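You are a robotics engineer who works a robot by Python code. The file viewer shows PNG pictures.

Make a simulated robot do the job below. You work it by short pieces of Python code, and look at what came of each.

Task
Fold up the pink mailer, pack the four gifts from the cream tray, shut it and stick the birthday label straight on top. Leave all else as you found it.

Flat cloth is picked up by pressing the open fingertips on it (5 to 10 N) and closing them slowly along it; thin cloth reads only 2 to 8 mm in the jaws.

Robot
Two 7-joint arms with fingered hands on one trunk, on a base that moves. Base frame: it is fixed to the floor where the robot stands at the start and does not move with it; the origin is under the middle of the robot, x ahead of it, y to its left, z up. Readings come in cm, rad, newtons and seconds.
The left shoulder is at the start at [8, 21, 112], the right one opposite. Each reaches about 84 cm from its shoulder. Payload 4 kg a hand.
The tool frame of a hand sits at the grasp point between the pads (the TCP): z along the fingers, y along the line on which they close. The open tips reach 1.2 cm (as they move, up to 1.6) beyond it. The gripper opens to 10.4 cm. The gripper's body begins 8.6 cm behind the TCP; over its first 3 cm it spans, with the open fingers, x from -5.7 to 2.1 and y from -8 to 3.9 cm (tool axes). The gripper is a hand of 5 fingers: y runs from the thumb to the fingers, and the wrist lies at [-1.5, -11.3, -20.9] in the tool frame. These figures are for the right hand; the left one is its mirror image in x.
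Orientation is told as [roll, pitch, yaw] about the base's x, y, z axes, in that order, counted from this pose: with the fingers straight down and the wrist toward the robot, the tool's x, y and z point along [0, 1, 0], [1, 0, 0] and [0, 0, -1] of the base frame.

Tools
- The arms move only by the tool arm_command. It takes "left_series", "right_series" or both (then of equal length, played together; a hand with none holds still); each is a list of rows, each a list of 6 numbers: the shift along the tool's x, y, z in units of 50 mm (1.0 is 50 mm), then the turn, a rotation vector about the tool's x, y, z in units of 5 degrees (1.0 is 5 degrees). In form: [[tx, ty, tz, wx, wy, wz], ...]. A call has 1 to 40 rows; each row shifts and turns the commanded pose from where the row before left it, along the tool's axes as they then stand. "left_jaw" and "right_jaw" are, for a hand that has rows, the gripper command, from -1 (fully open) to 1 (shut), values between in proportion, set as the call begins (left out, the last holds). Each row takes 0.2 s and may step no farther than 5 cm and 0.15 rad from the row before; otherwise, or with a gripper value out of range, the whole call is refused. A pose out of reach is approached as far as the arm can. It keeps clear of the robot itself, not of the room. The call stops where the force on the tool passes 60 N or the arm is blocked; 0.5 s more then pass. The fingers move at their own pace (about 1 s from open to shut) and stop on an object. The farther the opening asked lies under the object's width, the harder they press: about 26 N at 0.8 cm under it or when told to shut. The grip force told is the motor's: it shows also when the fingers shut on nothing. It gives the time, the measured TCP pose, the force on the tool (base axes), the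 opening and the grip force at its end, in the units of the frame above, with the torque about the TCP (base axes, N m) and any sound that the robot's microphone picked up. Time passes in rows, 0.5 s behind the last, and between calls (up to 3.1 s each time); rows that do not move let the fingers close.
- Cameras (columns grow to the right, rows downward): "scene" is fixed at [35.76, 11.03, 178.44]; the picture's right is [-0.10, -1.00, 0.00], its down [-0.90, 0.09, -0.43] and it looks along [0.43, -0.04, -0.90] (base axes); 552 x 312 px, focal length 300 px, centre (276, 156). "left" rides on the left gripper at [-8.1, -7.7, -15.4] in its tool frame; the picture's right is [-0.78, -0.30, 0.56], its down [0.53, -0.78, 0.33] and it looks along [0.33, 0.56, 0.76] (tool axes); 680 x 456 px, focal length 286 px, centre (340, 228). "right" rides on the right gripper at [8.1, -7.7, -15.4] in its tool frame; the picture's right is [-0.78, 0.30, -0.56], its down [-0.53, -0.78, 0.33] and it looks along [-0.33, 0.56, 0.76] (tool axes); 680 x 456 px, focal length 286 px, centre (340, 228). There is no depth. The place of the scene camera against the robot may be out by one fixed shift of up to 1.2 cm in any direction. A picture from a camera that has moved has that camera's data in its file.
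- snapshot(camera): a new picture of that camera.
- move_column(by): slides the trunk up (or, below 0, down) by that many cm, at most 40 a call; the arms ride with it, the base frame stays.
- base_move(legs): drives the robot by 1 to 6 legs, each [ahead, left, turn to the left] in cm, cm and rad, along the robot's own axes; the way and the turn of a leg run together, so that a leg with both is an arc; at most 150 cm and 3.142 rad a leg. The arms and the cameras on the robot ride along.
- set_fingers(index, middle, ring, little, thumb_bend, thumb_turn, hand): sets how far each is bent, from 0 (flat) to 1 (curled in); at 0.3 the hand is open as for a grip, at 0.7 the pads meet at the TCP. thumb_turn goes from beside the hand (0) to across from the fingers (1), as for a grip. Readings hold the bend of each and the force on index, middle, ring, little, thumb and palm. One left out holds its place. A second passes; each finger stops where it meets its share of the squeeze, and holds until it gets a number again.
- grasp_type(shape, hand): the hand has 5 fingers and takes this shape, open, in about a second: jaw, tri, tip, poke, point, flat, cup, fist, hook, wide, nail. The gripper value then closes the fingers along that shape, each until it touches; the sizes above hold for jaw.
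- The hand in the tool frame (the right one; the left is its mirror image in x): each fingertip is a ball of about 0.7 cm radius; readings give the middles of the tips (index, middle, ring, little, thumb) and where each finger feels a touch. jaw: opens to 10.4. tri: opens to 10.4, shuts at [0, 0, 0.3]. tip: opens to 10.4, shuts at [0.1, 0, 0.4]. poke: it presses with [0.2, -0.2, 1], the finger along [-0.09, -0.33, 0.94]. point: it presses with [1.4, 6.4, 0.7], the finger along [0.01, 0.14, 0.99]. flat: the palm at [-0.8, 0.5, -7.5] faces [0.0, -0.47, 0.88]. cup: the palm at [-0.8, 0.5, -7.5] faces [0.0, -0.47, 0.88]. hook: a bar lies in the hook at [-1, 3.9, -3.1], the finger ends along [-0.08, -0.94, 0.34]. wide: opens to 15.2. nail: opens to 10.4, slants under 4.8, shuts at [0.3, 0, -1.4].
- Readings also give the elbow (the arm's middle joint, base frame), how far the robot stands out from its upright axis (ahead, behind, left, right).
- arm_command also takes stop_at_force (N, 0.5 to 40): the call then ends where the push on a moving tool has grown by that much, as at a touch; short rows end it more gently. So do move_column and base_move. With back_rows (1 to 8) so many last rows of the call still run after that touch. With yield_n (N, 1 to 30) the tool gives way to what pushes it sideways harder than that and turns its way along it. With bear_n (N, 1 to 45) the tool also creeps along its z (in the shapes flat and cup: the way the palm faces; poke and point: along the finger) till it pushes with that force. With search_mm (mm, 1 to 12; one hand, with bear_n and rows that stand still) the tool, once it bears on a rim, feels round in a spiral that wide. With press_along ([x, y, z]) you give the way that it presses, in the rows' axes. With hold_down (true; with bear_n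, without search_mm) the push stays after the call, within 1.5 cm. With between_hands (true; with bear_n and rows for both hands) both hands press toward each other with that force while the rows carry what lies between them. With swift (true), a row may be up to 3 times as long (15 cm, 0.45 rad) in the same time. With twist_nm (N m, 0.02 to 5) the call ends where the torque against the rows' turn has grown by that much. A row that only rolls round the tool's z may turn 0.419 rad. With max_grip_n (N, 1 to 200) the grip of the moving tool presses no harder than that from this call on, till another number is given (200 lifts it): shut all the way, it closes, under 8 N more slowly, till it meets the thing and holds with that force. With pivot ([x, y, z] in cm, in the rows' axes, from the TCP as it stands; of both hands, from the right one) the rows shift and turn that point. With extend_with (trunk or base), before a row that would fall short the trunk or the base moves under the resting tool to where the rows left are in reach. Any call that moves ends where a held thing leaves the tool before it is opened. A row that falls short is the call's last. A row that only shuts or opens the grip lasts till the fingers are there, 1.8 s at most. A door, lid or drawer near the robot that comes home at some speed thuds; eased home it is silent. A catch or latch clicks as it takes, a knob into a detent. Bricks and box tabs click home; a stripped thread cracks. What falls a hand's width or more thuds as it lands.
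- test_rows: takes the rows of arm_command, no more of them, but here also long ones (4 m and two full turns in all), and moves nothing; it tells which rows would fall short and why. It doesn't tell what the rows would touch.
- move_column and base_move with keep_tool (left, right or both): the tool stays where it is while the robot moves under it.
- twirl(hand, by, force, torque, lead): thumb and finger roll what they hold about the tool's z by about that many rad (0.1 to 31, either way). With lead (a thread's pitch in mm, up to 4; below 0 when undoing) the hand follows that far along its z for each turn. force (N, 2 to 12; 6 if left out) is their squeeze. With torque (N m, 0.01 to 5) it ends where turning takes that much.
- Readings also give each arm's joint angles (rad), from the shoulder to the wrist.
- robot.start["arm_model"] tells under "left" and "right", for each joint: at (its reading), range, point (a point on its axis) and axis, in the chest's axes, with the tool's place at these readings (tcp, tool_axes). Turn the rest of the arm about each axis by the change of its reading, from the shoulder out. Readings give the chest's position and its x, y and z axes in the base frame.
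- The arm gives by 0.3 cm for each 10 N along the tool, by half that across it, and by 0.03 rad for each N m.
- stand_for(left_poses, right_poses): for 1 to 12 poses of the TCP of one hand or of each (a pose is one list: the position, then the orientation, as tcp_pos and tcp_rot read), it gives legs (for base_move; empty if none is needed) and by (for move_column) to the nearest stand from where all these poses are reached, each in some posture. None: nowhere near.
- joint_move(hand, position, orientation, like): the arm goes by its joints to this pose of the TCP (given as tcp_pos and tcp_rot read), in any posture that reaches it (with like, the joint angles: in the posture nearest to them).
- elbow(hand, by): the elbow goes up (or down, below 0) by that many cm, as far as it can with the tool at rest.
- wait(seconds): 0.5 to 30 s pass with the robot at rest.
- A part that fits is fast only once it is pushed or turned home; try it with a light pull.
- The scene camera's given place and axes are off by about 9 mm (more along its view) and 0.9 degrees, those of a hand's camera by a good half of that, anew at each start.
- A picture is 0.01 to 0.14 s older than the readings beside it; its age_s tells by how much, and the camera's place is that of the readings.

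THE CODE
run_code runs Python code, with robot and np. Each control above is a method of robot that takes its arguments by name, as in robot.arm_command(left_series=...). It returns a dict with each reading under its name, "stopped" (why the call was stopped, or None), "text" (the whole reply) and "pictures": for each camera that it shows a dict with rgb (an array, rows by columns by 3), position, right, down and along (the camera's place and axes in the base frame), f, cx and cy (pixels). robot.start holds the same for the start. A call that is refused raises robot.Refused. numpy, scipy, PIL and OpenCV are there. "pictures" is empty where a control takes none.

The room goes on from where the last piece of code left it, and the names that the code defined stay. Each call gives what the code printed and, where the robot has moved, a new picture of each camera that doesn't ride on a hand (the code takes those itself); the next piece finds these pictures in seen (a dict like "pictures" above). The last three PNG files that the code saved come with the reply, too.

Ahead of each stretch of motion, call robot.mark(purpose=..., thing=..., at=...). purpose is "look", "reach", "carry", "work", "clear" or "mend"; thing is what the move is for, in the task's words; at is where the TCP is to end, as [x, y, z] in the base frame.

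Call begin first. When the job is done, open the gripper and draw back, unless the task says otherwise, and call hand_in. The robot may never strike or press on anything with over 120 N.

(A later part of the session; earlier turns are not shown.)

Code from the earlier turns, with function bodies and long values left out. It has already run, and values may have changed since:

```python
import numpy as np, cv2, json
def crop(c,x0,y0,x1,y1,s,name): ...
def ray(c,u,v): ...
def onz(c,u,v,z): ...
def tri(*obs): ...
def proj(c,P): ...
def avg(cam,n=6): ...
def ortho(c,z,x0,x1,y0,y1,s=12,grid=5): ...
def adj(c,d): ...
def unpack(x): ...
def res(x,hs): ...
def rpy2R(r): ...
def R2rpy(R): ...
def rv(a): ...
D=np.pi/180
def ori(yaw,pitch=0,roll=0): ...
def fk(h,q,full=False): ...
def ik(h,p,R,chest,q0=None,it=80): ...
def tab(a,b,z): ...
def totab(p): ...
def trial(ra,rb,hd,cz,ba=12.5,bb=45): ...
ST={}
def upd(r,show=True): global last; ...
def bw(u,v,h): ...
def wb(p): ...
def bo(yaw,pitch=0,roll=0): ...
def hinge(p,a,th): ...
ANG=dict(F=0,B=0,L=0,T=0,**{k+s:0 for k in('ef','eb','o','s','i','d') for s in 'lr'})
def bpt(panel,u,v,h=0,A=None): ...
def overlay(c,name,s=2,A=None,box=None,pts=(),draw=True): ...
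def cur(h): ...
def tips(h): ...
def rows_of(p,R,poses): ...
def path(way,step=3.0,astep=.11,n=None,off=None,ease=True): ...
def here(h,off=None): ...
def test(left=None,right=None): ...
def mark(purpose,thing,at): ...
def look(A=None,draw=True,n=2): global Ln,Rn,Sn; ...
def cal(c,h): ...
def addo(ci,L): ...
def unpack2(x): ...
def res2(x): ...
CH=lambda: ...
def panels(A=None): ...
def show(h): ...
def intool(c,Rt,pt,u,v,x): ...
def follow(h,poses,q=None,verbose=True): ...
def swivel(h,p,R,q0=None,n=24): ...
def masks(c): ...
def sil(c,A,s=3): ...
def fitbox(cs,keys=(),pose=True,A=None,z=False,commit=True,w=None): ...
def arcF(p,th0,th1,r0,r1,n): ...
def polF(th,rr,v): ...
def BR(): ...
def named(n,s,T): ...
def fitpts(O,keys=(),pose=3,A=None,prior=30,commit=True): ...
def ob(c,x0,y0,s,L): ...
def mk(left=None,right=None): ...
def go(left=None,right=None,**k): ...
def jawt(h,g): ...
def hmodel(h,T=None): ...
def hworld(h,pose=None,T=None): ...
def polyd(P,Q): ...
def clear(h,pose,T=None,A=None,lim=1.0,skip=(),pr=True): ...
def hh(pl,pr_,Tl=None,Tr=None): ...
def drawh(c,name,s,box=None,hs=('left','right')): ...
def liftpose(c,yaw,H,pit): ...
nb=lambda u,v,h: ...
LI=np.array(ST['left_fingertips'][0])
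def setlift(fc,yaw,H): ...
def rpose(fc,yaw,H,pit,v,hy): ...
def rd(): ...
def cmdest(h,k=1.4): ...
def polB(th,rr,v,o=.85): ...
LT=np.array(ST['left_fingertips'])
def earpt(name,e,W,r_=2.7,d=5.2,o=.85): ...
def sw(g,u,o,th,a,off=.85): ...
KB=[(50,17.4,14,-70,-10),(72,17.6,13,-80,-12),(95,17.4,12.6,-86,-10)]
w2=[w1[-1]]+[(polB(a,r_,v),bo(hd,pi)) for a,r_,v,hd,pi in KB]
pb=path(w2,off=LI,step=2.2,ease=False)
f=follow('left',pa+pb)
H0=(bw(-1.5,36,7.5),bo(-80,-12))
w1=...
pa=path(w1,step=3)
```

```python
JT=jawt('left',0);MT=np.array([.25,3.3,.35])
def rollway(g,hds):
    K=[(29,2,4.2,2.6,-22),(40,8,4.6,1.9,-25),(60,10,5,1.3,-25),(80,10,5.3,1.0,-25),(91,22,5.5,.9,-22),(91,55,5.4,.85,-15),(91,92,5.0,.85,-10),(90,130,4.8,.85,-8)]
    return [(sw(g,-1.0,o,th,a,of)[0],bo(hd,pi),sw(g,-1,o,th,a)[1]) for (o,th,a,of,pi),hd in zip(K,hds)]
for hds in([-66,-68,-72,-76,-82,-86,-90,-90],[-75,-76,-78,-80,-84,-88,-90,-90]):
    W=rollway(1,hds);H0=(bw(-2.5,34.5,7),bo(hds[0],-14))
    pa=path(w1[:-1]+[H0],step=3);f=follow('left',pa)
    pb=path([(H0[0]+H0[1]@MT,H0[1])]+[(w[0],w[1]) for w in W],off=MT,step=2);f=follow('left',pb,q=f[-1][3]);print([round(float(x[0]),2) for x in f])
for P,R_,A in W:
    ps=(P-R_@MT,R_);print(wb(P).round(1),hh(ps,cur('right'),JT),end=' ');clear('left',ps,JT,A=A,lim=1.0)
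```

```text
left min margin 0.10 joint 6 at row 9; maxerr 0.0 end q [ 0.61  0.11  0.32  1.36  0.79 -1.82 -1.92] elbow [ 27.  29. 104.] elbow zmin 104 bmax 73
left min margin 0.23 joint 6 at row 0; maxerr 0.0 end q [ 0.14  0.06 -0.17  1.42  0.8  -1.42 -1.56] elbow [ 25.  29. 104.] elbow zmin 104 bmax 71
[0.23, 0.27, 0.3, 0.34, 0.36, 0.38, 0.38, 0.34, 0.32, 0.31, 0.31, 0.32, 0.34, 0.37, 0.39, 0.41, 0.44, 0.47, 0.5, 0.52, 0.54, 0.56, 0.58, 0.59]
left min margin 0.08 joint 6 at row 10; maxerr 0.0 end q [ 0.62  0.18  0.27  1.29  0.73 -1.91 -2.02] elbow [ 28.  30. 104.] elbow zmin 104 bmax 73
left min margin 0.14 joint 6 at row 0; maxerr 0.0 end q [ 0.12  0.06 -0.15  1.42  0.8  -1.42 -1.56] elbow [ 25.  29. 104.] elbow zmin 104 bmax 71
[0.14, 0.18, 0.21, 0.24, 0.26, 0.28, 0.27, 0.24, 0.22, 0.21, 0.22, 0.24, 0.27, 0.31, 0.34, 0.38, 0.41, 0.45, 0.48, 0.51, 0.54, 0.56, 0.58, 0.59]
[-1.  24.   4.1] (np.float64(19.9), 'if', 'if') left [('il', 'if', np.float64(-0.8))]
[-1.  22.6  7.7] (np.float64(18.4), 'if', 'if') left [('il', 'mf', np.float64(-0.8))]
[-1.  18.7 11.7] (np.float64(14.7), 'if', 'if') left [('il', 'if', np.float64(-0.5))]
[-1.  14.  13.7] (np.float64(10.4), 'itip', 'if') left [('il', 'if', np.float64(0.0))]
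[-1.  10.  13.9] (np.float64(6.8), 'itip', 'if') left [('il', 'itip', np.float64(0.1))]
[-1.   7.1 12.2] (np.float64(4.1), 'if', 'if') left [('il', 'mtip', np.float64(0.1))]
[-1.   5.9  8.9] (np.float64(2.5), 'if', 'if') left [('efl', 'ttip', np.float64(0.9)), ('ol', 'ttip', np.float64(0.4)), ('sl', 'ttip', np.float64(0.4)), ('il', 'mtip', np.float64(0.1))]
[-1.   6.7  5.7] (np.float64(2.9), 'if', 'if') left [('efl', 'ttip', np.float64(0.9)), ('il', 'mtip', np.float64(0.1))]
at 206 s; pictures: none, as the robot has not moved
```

```python
p0,R0=cur('right')
for rl in(0,15,25,32):
    Rr=rv(R0[:,1]*rl*D)@R0
    for th in(60,75,90,105,120):
        o=clear('right',(p0,Rr),A=dict(ol=91,sl=th/2,il=th/2),skip=('F',),lim=3,pr=False);print(rl,th,[(a,b,float(c)) for a,b,c in o if a=='il'],end='; ')
    print();follow('right',path([(p0,R0),(p0,Rr)]))
print(wb(p0+Rr@[0,0,-8]))
```

```text
0 60 [('il', 'if', 1.2)]; 0 75 [('il', 'if', 0.4)]; 0 90 [('il', 'if', 0.3)]; 0 105 [('il', 'if', 0.8)]; 0 120 [('il', 'itip', 2.0)]; 
right min margin 0.70 joint 2 at row 1; maxerr 0.0 end q [ 0.11 -0.45 -0.55  1.76 -0.4  -0.69  0.26] elbow [ 11. -13. 108.] elbow zmin 108 bmax 36
15 60 [('il', 'if', 2.8)]; 15 75 [('il', 'if', 1.6)]; 15 90 [('il', 'if', 1.0)]; 15 105 [('il', 'if', 1.1)]; 15 120 [('il', 'itip', 1.9)]; 
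right min margin 0.70 joint 2 at row 0; maxerr 0.0 end q [-0.08 -0.43 -0.24  1.75  0.2  -0.64 -0.04] elbow [ 11. -15. 107.] elbow zmin 107 bmax 35
25 60 []; 25 75 [('il', 'if', 2.3)]; 25 90 [('il', 'if', 1.5)]; 25 105 [('il', 'if', 1.2)]; 25 120 [('il', 'itip', 1.9)]; 
right min margin 0.70 joint 2 at row 0; maxerr 0.0 end q [-0.2  -0.41 -0.05  1.7   0.6  -0.65 -0.26] elbow [ 12. -16. 107.] elbow zmin 107 bmax 35
32 60 []; 32 75 [('il', 'if', 2.8)]; 32 90 [('il', 'if', 1.7)]; 32 105 [('il', 'if', 1.3)]; 32 120 [('il', 'itip', 1.9)]; 
right min margin 0.70 joint 2 at row 0; maxerr 0.0 end q [-0.24 -0.39  0.05  1.65  0.86 -0.7  -0.42] elbow [ 12. -17. 107.] elbow zmin 107 bmax 35
[-6.86152976 -3.09834154 11.87176555]
at 206 s; pictures: none, as the robot has not moved
```

```python
p0,R0=cur('right');Rr=rv(R0[:,1]*18*D)@R0
H0=(bw(-2.8,34.5,7),bo(-64,-14))
w1=[cur('left')]+[(P-R_@LI,R_) for P,R_ in((polB(77,17.4,14.5),bo(-76,-10)),(polB(72,16.6,20),bo(-66,-10)),(bw(7,26,14.5),bo(-62,-10)))]+[H0]
pa=path(w1,step=3)
for ps in pa[3:]: clear('left',ps,LT,lim=.8)
clear('left',H0,jawt('left',-1),lim=2)
f=follow('left',pa);assert min(x[0] for x in f)>.17
mark('work','pink mailer: hold the front wall',p0)
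go(None,path([(p0,R0),(p0,Rr)],n=4,ease=False),bear_n=11,hold_down=True,press_along=[round(float(x),3) for x in rv(R0[:,1]*16*D).__matmul__(R0).T@[0,0,-1]])
mark('reach','pink mailer: left side wall',pa[-1][0])
go(pa,None)
upd(robot.grasp_type(shape='jaw',hand='left'));print(ST['left_fingertips']);show('right')
look()
```

```text
left []
left []
left []
left []
left []
left []
left []
left []
left []
left []
left min margin 0.20 joint 6 at row 11; maxerr 0.0 end q [ 0.56  0.08  0.38  1.39  0.8  -1.8  -1.91] elbow [ 26.  28. 104.] elbow zmin 104 bmax 71
t 207.0 stopped: None
right pos [49.36, 4.07, 83.23] rot [0.312, -0.048, 0.272] F [-1.7, 1.7, 9.3] T [-0.12, -0.01, -0.13] w 0.0 ff [19.4, 2.9, 1.1, 0.0, 24.4, 0.0]
   q [-0.127, -0.429, -0.176, 1.751, 0.309, -0.637, -0.094] elbow [11.31, -15.34, 107.42] chest [17.56, 7.54, 133.89]
   touch [[0.67, -0.09, 0.34], [-0.94, -0.4, 0.09], [-2.66, -0.75, 0.01], None, [-0.12, -0.59, 0.19]]
   box [-7.35  1.02  5.  ] miss [-0.03 -0.14 -0.11] 0.008
t 209.9 stopped: None
left pos [51.42, 37.81, 85.29] rot [0.001, -0.253, -1.033] F [-0.5, 0.3, 0.0] T [0.03, 0.0, 0.02] w 4.69 ff [0.0, 0.0, 0.0, 0.1, 0.0, 0.0]
   q [0.559, 0.082, 0.375, 1.396, 0.808, -1.806, -1.901] elbow [26.55, 28.18, 103.9] chest [17.59, 7.76, 133.8]
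   box [-2.51 34.47  7.06] miss [ 0.29 -0.    0.06] 0.009
t 210.8 stopped: None
[[-0.62, 6.13, 0.29], [1.11, 5.46, 0.44], [2.79, 5.06, 0.22], [4.28, 4.91, -1.48], [-0.01, -5.22, 0.39]]
right pos [49.35, 4.12, 83.18] rot [0.313, -0.052, 0.268] F [-2.2, 2.0, 11.0] T [-0.1, -0.01, -0.12] w 0.01 ff [20.0, 2.6, 1.2, 0.1, 24.2, 0.0]
   q [-0.127, -0.431, -0.176, 1.751, 0.311, -0.632, -0.096] elbow [11.31, -15.34, 107.42] chest [17.6, 7.76, 133.8]
   touch [[0.7, -0.11, 0.34], [-0.87, -0.51, 0.07], [-2.65, -0.65, -0.01], None, [-0.13, -0.59, 0.18]]
at 211 s; pictures: scene, a.png, b.png, c.png
```

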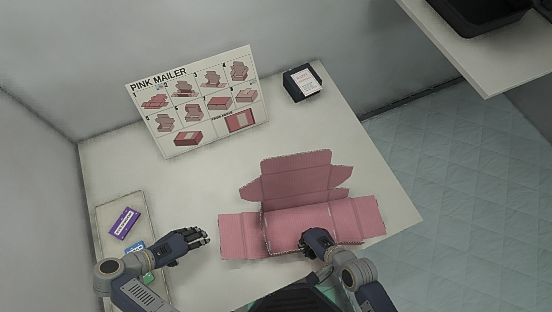

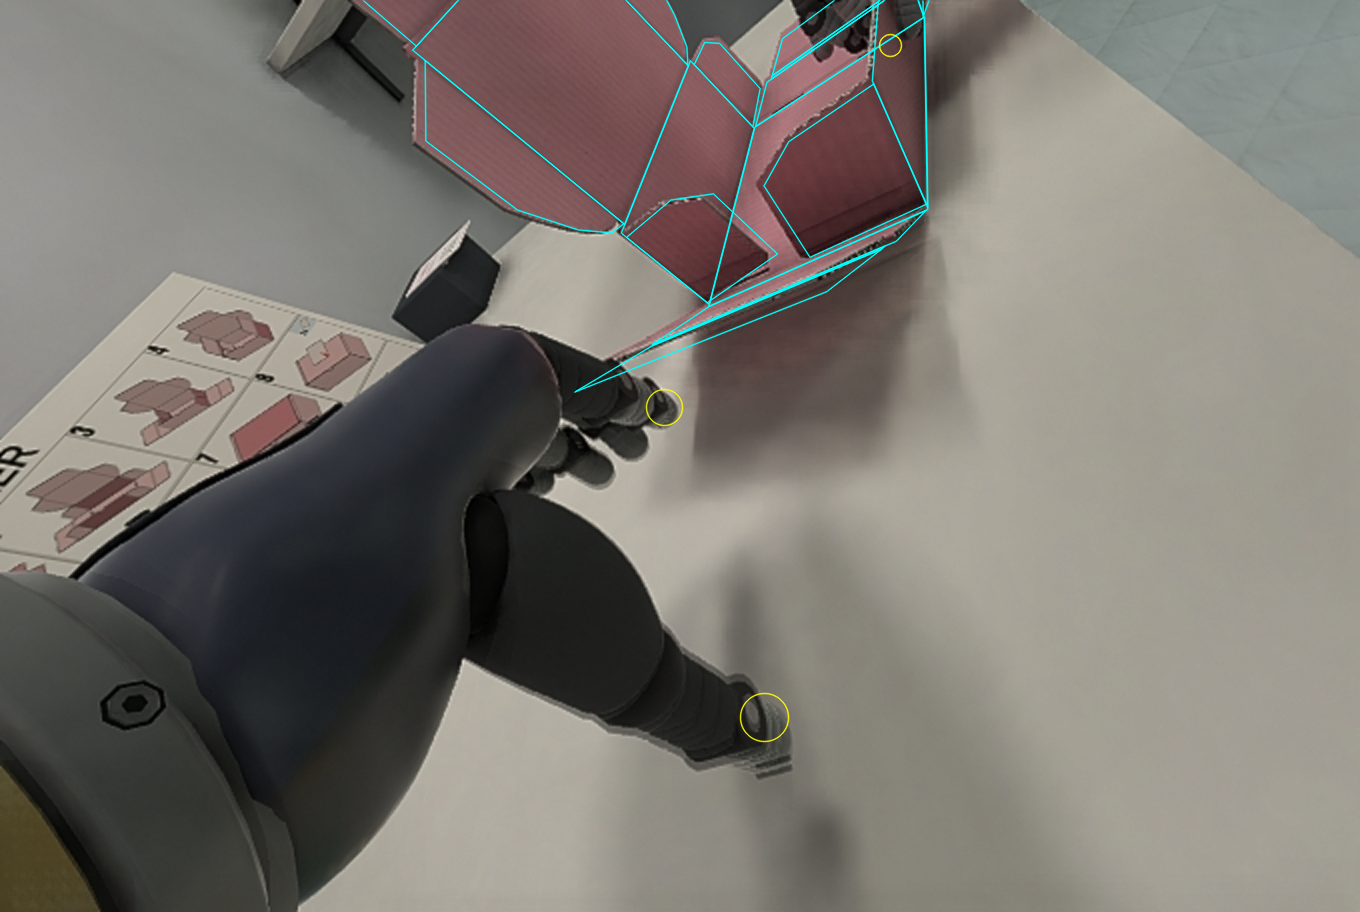

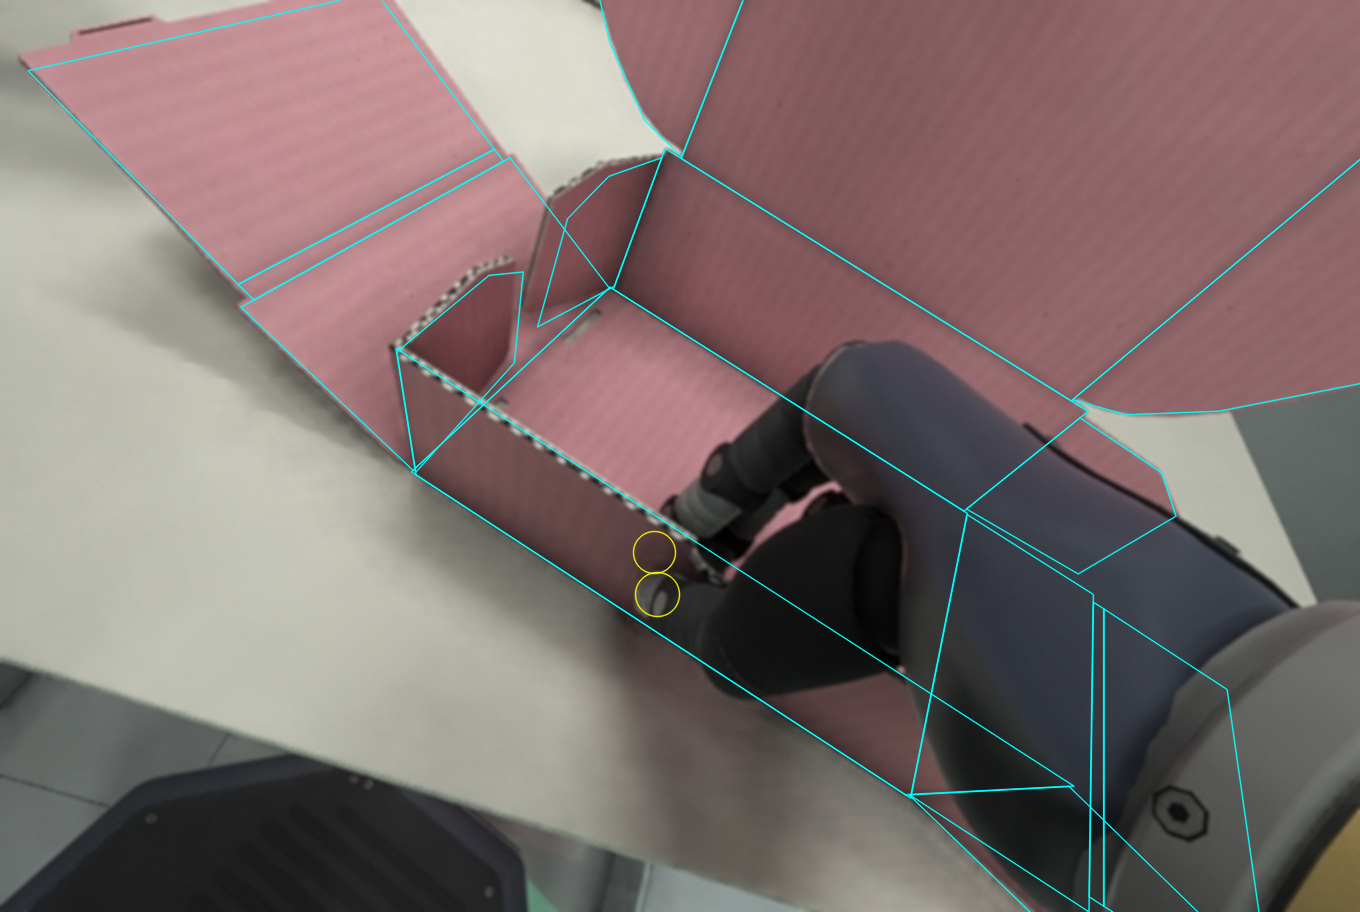

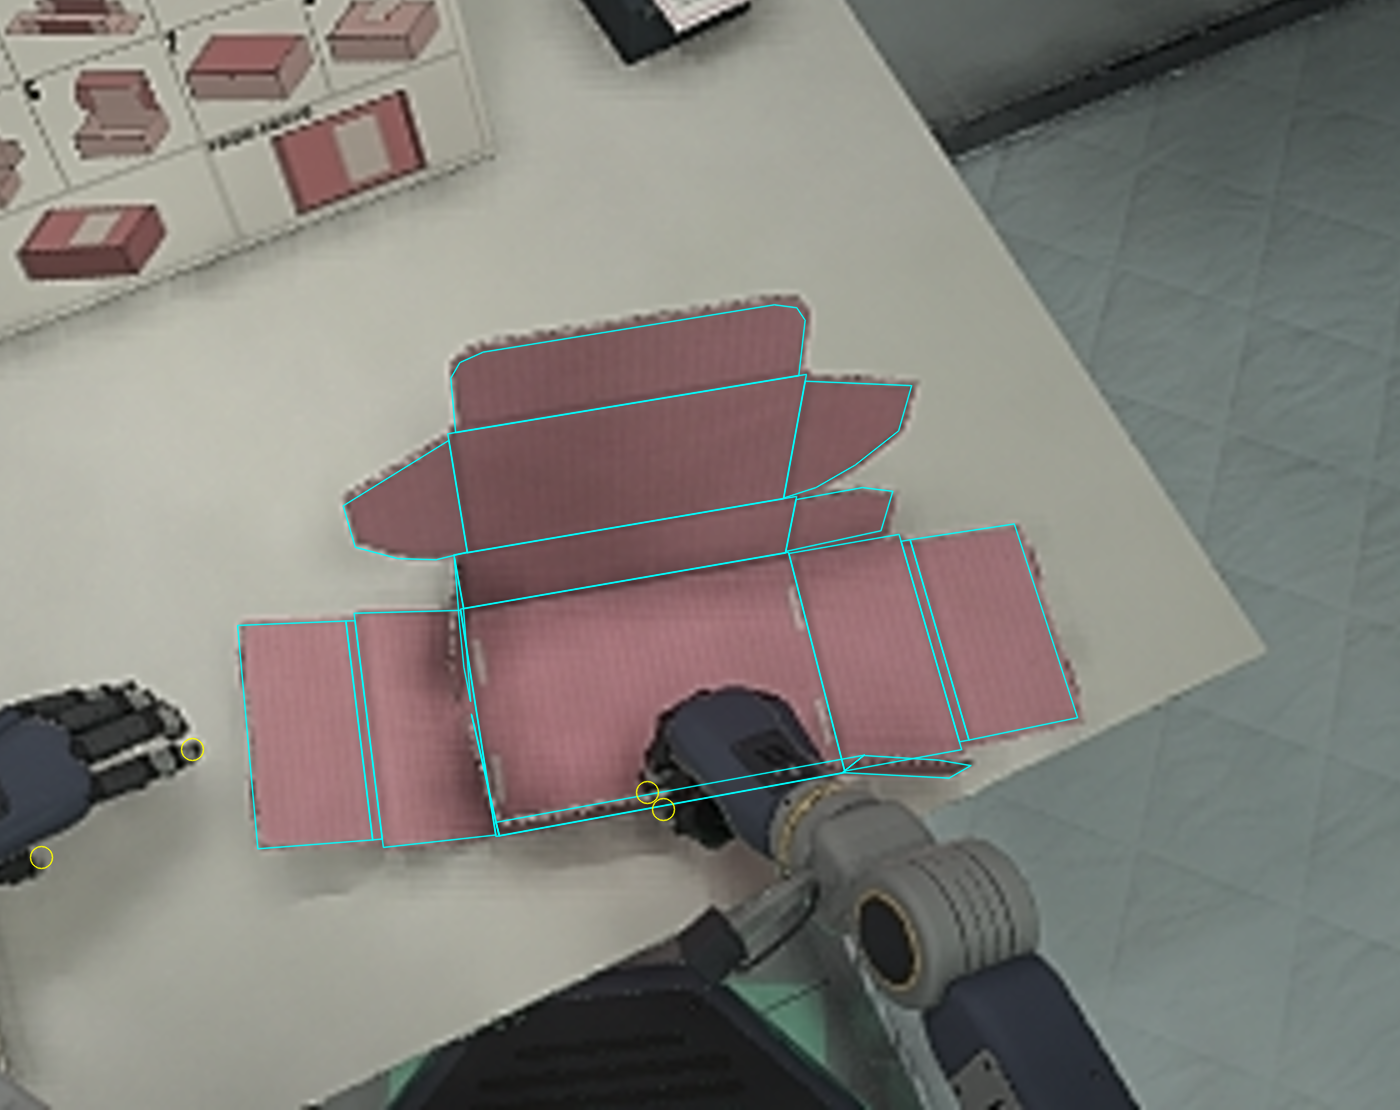

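```python
ANG.update(B=78.5,ebl=79,efl=83,dl=11)
W=rollway(1,[-66,-68,-72,-76,-82,-86,-90,-90])
s0=here('left',MT);W0=(W[0][0]+[0,0,.25],bo(-66,-19))
pa=path([s0,(bw(-1.3,28.5,4.9),bo(-65,-16)),W0],off=MT,n=8)
pb=path([W0]+[(w[0],w[1]) for w in W[1:7]],off=MT,step=1.6)
for ps in pa[3:]: clear('left',ps,jawt('left',-.3),lim=.6)
f=follow('left',pa+pb);print(len(pa+pb));assert min(x[0] for x in f)>.17
mark('work','pink mailer: left side wall over the ears',pb[-1][0])
go(pa+pb,None,left_jaw=0);show('right');print(ST['left_fingertips'],[wb(t).round(1) for t in tips('left')])
ANG.update(ol=90,sl=46,il=46,ebl=90,efl=90)
look()
```

```text
left []
left [('il', 'if', np.float64(-0.1))]
left [('il', 'if', np.float64(-0.7))]
left [('il', 'rf', np.float64(-0.7))]
left [('il', 'rf', np.float64(-0.5))]
left min margin 0.23 joint 6 at row 0; maxerr 0.0 end q [ 0.09  0.06 -0.13  1.51  0.82 -1.47 -1.49] elbow [ 25.  29. 104.] elbow zmin 104 bmax 71
28
t 217.1 stopped: None
left pos [54.57, 12.8, 87.11] rot [0.0, -0.172, -1.486] F [0.2, 1.8, 4.1] T [-0.13, -0.01, 0.03] w 5.22 ff [0.1, 4.2, 0.0, 0.0, 0.0, 0.0]
   q [0.084, 0.044, -0.122, 1.529, 0.819, -1.482, -1.485] elbow [24.95, 28.89, 103.73] chest [17.6, 7.72, 133.8]
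   touch [None, [0.88, 2.94, 1.11], None, None, None]
   box [-1.44  9.29  8.88] miss [-0.19  0.06  0.18] 0.003
right pos [49.38, 4.1, 83.15] rot [0.315, -0.052, 0.268] F [-1.5, 2.5, 10.3] T [-0.07, 0.05, -0.13] w 0.0 ff [19.8, 1.5, 0.9, 0.0, 22.7, 0.0]
   q [-0.129, -0.429, -0.175, 1.747, 0.314, -0.634, -0.098] elbow [11.31, -15.34, 107.42] chest [17.6, 7.72, 133.8]
   touch [[0.7, -0.15, 0.42], [-1.04, -0.39, 0.24], [-2.63, -0.72, 0.01], None, [-0.18, -0.59, 0.19]]
[[-0.56, 3.54, 0.43], [1.09, 3.16, 0.29], [2.84, 3.44, -0.02], [4.28, 3.5, -1.23], [-0.03, -3.42, 0.27]] [array([-2. ,  5.7,  9.1]), array([-0.3,  6.1,  9.1]), array([1.4, 5.9, 9.5]), array([ 2.9,  6.1, 10.7]), array([-1.5, 12.6,  8. ])]
at 217 s; pictures: scene, a.png, b.png, c.png
```

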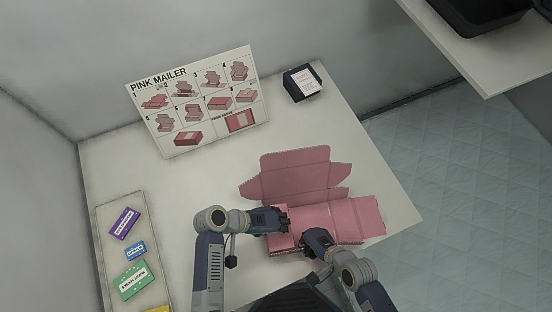

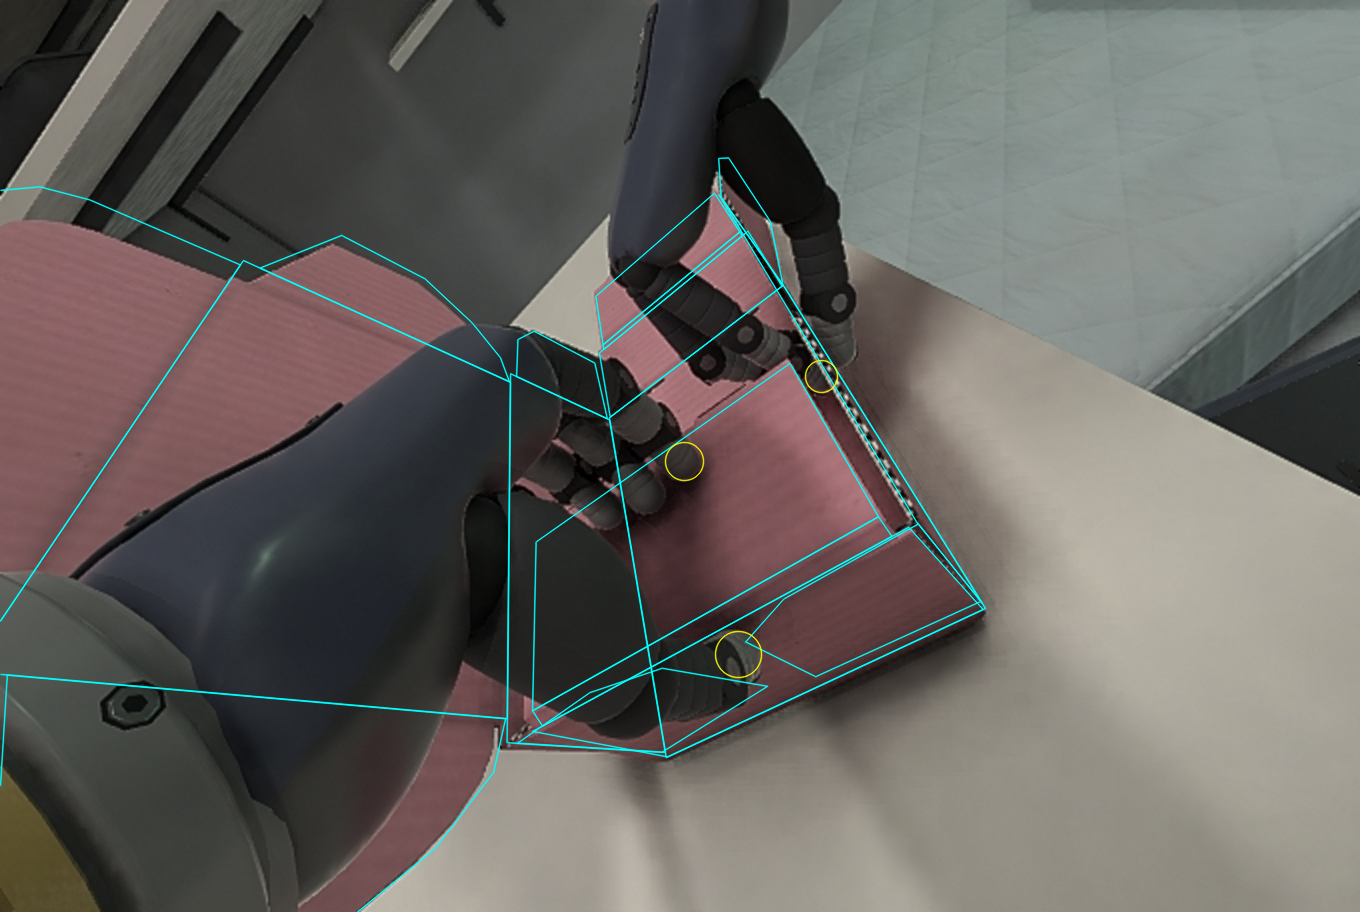

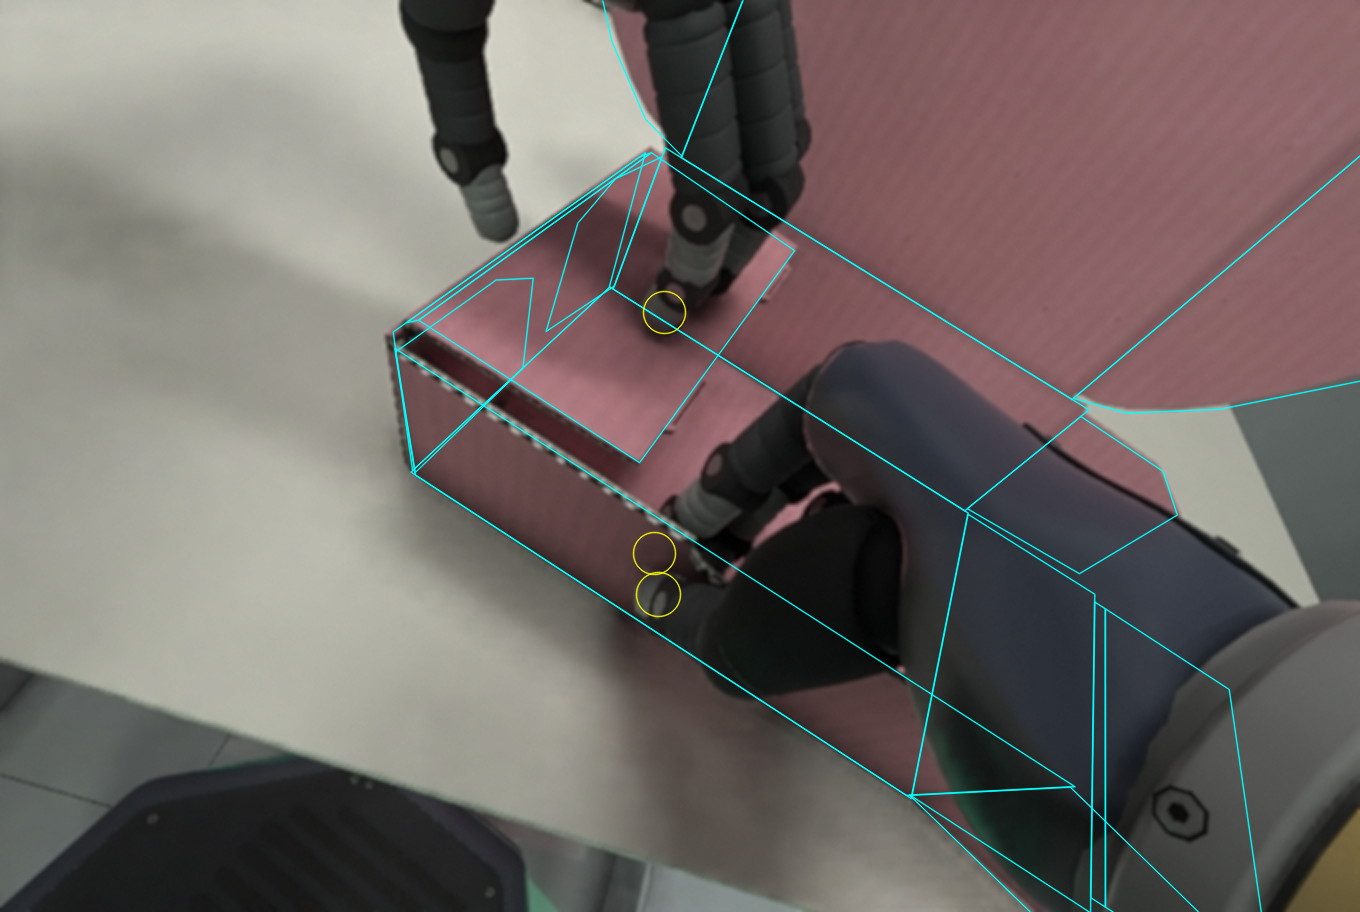

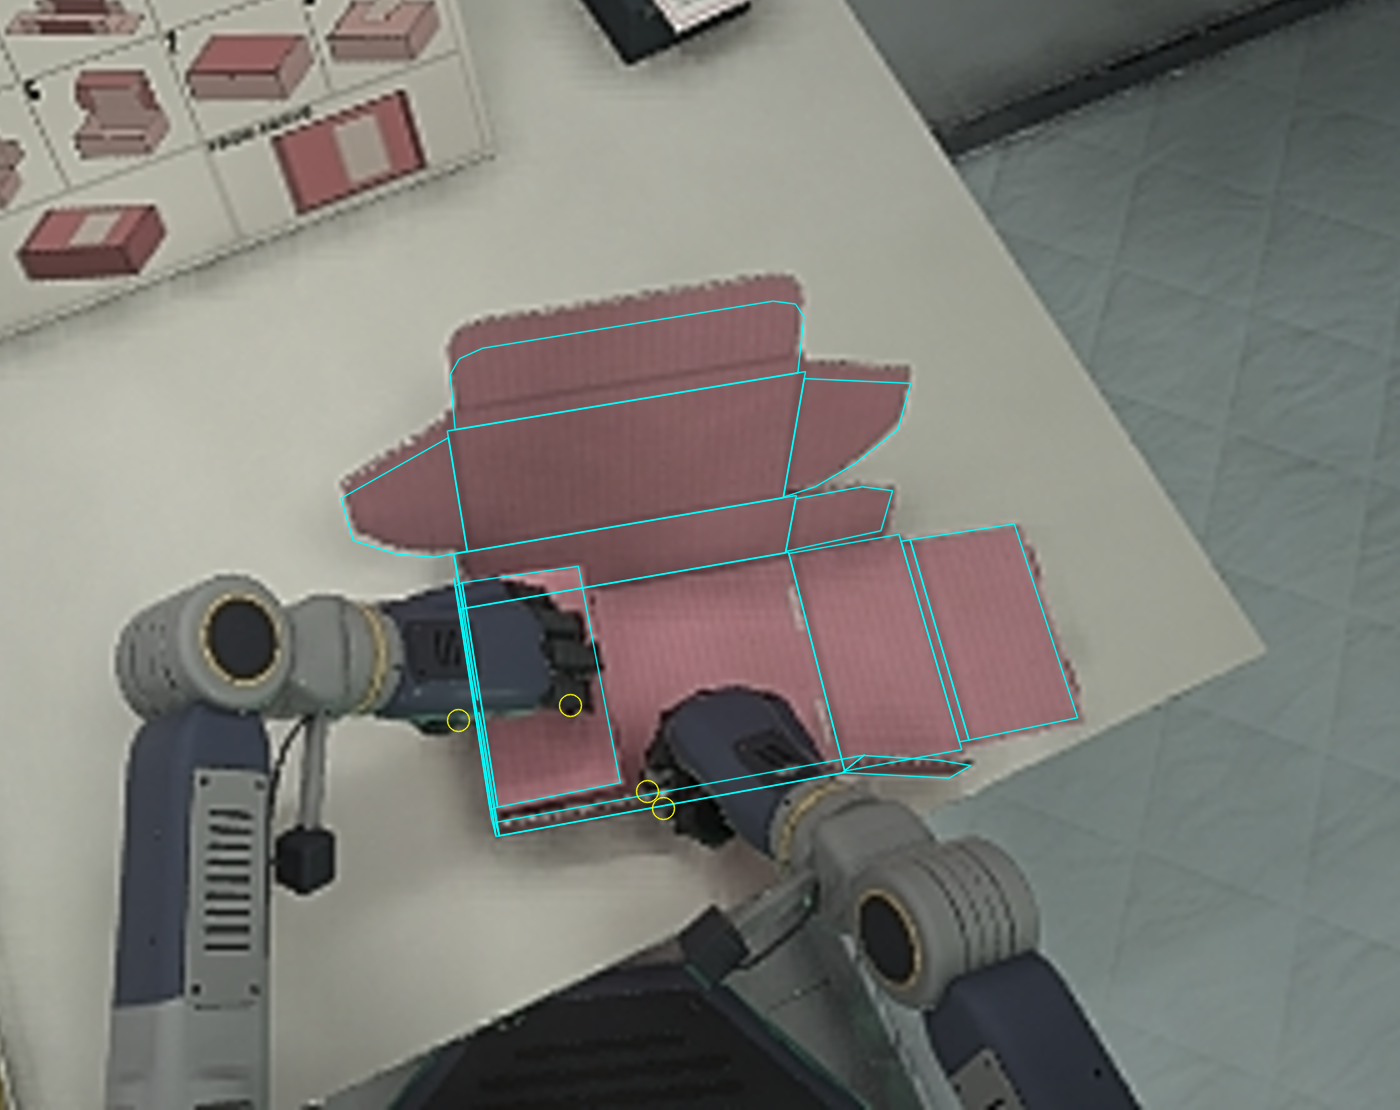

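```python
P1=sw(1,-1,90,112,4.9)[0];P2=sw(1,-1,90,134,4.8)[0]
pb=path([here('left',MT),(P1,bo(-91,-9)),(P2,bo(-92,-7))],off=MT,n=6,ease=False)
go(pb,None);show('right');print([wb(t).round(1) for t in tips('left')],last['text'][-300:] if 'click' in last['text'] else '')
e=(bw(-1.2,11.0,3.7),bo(-93,-4))
pc=path([cur('left'),e],n=8,ease=False)+[e]*2
go(pc,None,left_jaw=1,max_grip_n=14);show('right');print([wb(t).round(1) for t in tips('left')],[k for k in last if k not in ST or 'sound' in k or 'mic' in k],'click' in last['text'])
ANG.update(ol=90,sl=88,il=88,B=78)
look()
```

```text
t 218.8 stopped: None
left pos [54.88, 13.31, 85.77] rot [0.022, -0.192, -1.543] F [-8.6, 1.6, 49.2] T [-1.76, -0.16, -0.31] w 5.67 ff [9.7, 36.8, 0.1, 0.0, 0.0, 0.0]
   q [0.101, 0.08, -0.11, 1.433, 0.848, -1.491, -1.597] elbow [26.07, 28.83, 103.59] chest [16.89, 7.61, 133.9]
   touch [[-0.89, 4.06, 1.2], [0.62, 3.42, 0.97], None, None, None]
   box [-1.09  9.77  7.54] miss [ 0.09 -0.46  2.16] 0.075
right pos [49.05, 4.02, 83.13] rot [0.312, -0.055, 0.266] F [-0.7, 0.2, 11.5] T [-0.05, 0.05, -0.17] w 0.0 ff [20.2, 1.5, 1.2, 0.0, 22.3, 0.0]
   q [-0.129, -0.426, -0.175, 1.738, 0.316, -0.627, -0.099] elbow [11.44, -15.55, 107.39] chest [16.89, 7.61, 133.9]
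   touch [[0.68, -0.07, 0.38], [-1.05, -0.41, 0.18], [-2.56, -0.73, 0.1], None, [-0.13, -0.65, 0.21]]
[array([-2. ,  6.1,  7.8]), array([-0.3,  6.2,  8.1]), array([1.6, 6.3, 8.3]), array([3. , 6.4, 9.5]), array([-0.9, 13.1,  6.6])] 
t 219.8 stopped: stopped in row 3 (left hand): the force on the tool passed its limit at 61 N (the readings are from after the stop); the commanded pose is now the measured one
left pos [55.49, 13.19, 85.89] rot [0.016, -0.211, -1.551] F [-1.9, -1.0, 10.0] T [-0.33, -0.04, -0.02] w 5.25 ff [1.3, 7.7, 0.0, 0.1, 0.0, 0.0]
   q [0.103, 0.084, -0.106, 1.433, 0.867, -1.503, -1.609] elbow [25.74, 28.87, 103.53] chest [17.67, 7.62, 133.71]
   touch [[-0.82, 3.28, 1.07], [0.7, 3.33, 1.14], None, None, None]
   box [-0.49  9.6   7.66] miss [ 0.83 -1.34  3.96] 0.142
right pos [49.62, 4.02, 83.19] rot [0.318, -0.046, 0.263] F [-1.5, 1.3, 3.5] T [-0.05, 0.04, -0.16] w 0.0 ff [18.9, 1.5, 0.9, 0.0, 21.7, 0.0]
   q [-0.124, -0.431, -0.178, 1.754, 0.305, -0.639, -0.086] elbow [11.33, -15.6, 107.26] chest [17.67, 7.62, 133.71]
   touch [[0.55, -0.2, 0.4], [-1.0, -0.48, 0.18], [-2.64, -0.71, 0.17], None, [-0.14, -0.61, 0.21]]
[array([-1.3,  6.3,  7.9]), array([0.4, 6. , 8. ]), array([1.9, 6.1, 8.4]), array([3.6, 6.1, 9.6]), array([-0.3, 12.9,  6.7])] ['text', 'pictures'] False
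at 220 s; hardest force stop 61 N; pictures: scene, a.png, b.png, c.png
```

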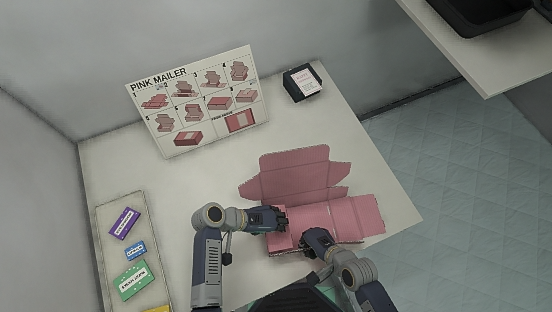

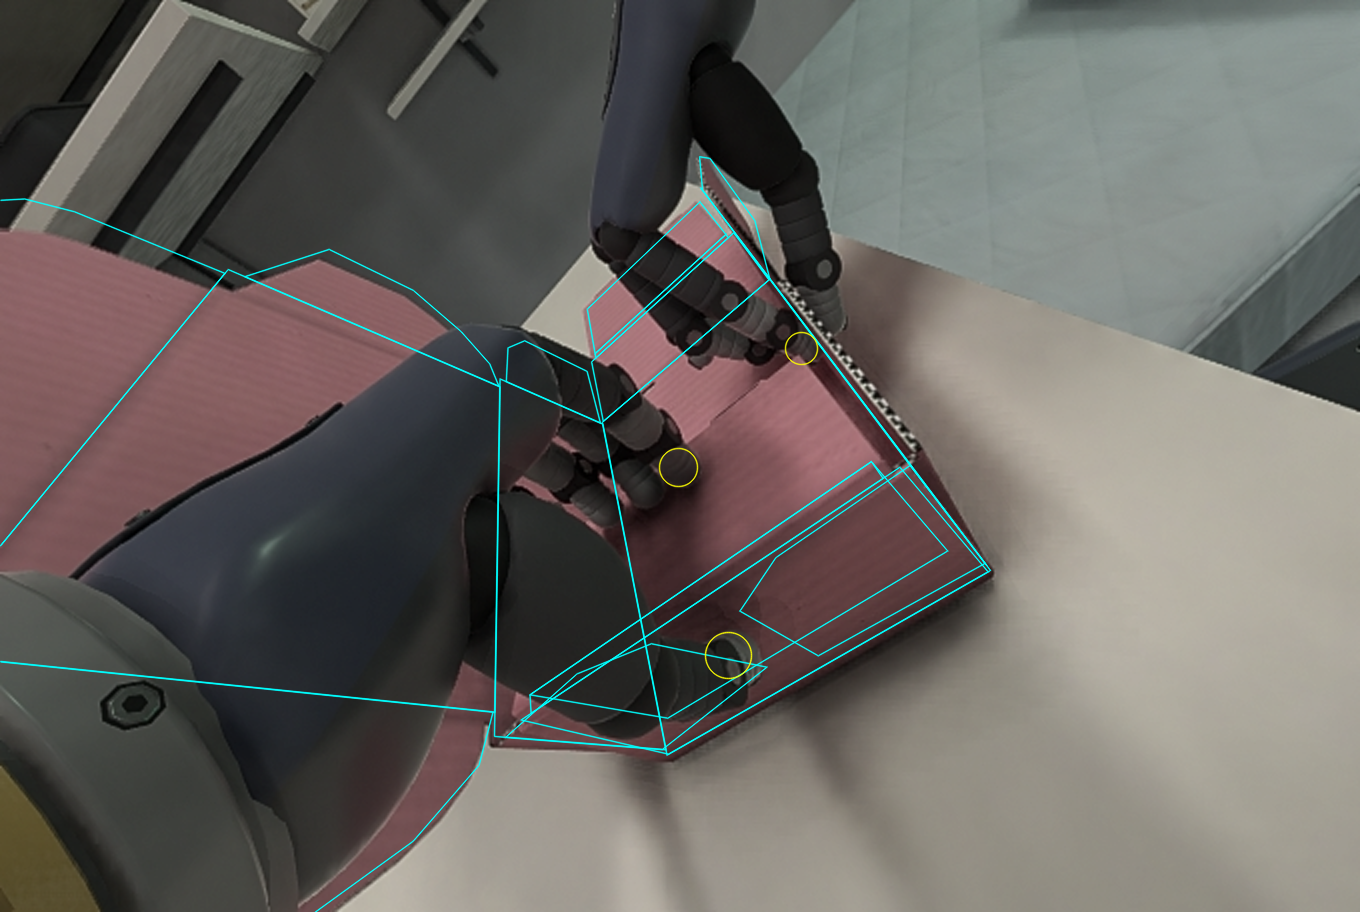

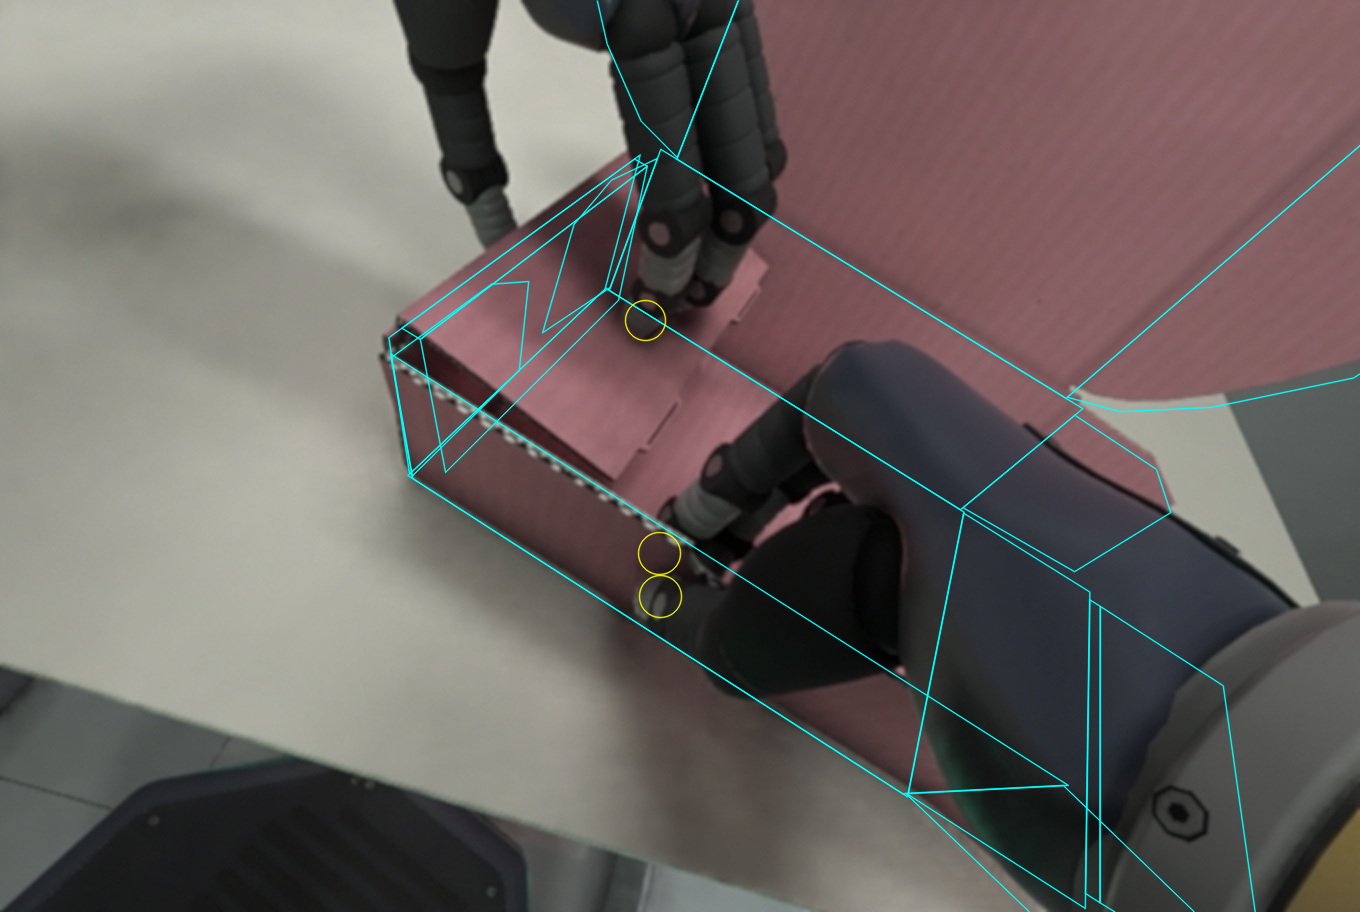

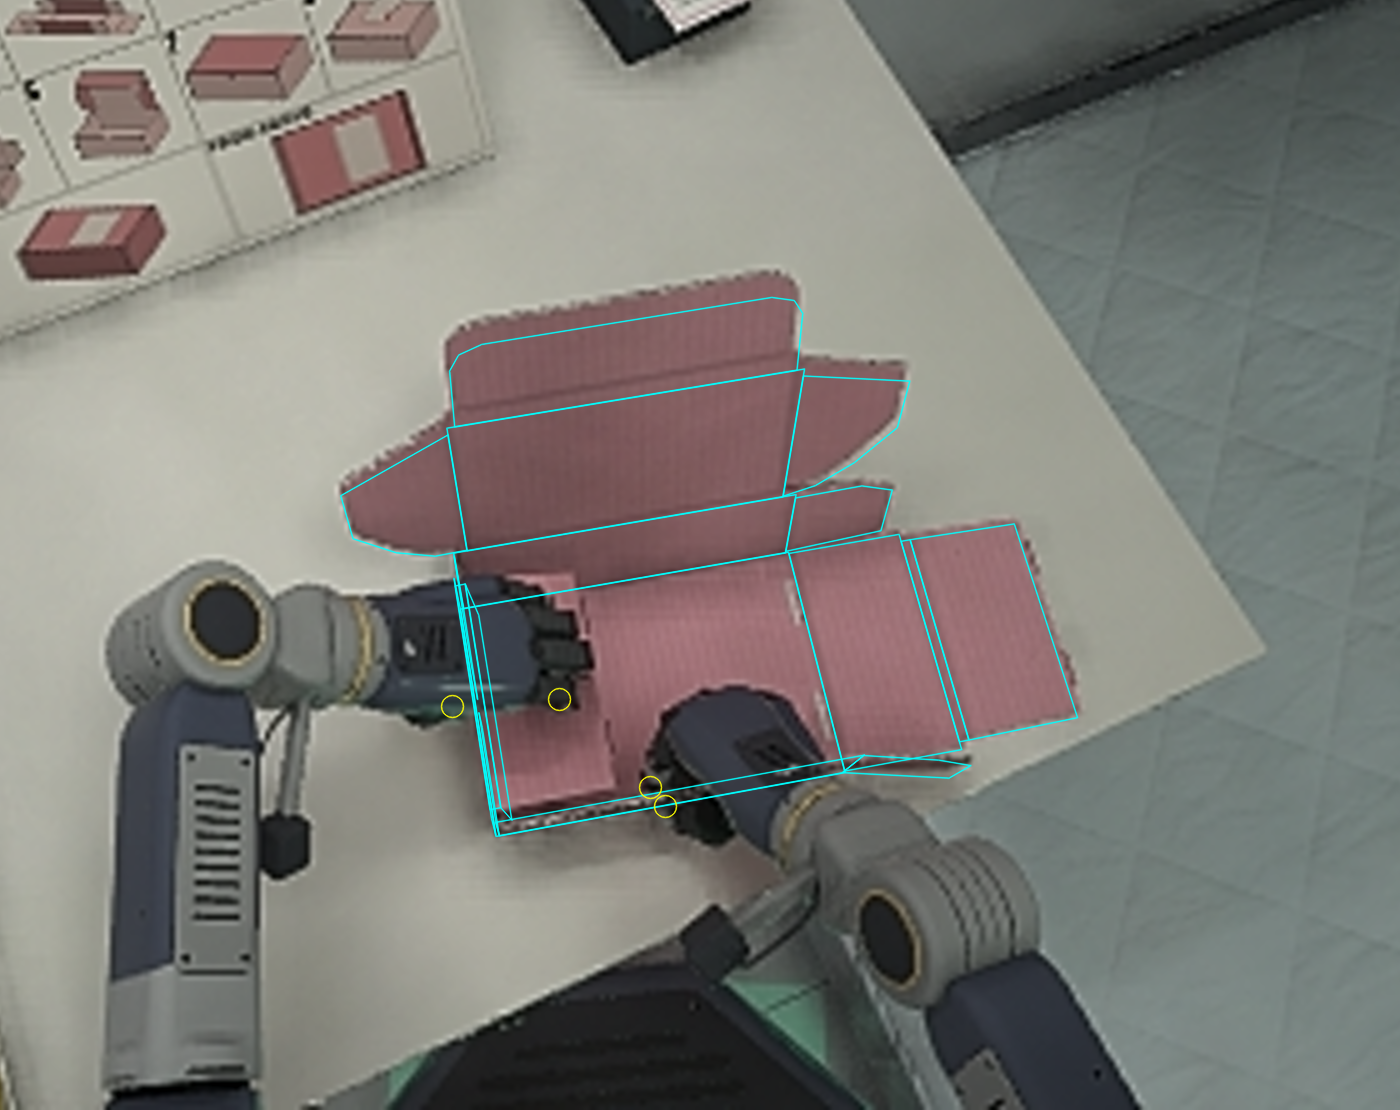

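```python
L4=cal(avg('left',5),'left');R4=cal(avg('right',5),'right')
crop(L4,220,310,330,400,12,'a.png');crop(R4,180,140,260,220,14,'b.png');crop(L4,400,190,500,290,11,'c.png')
```

```text
at 220 s; pictures: a.png, b.png, c.png
```

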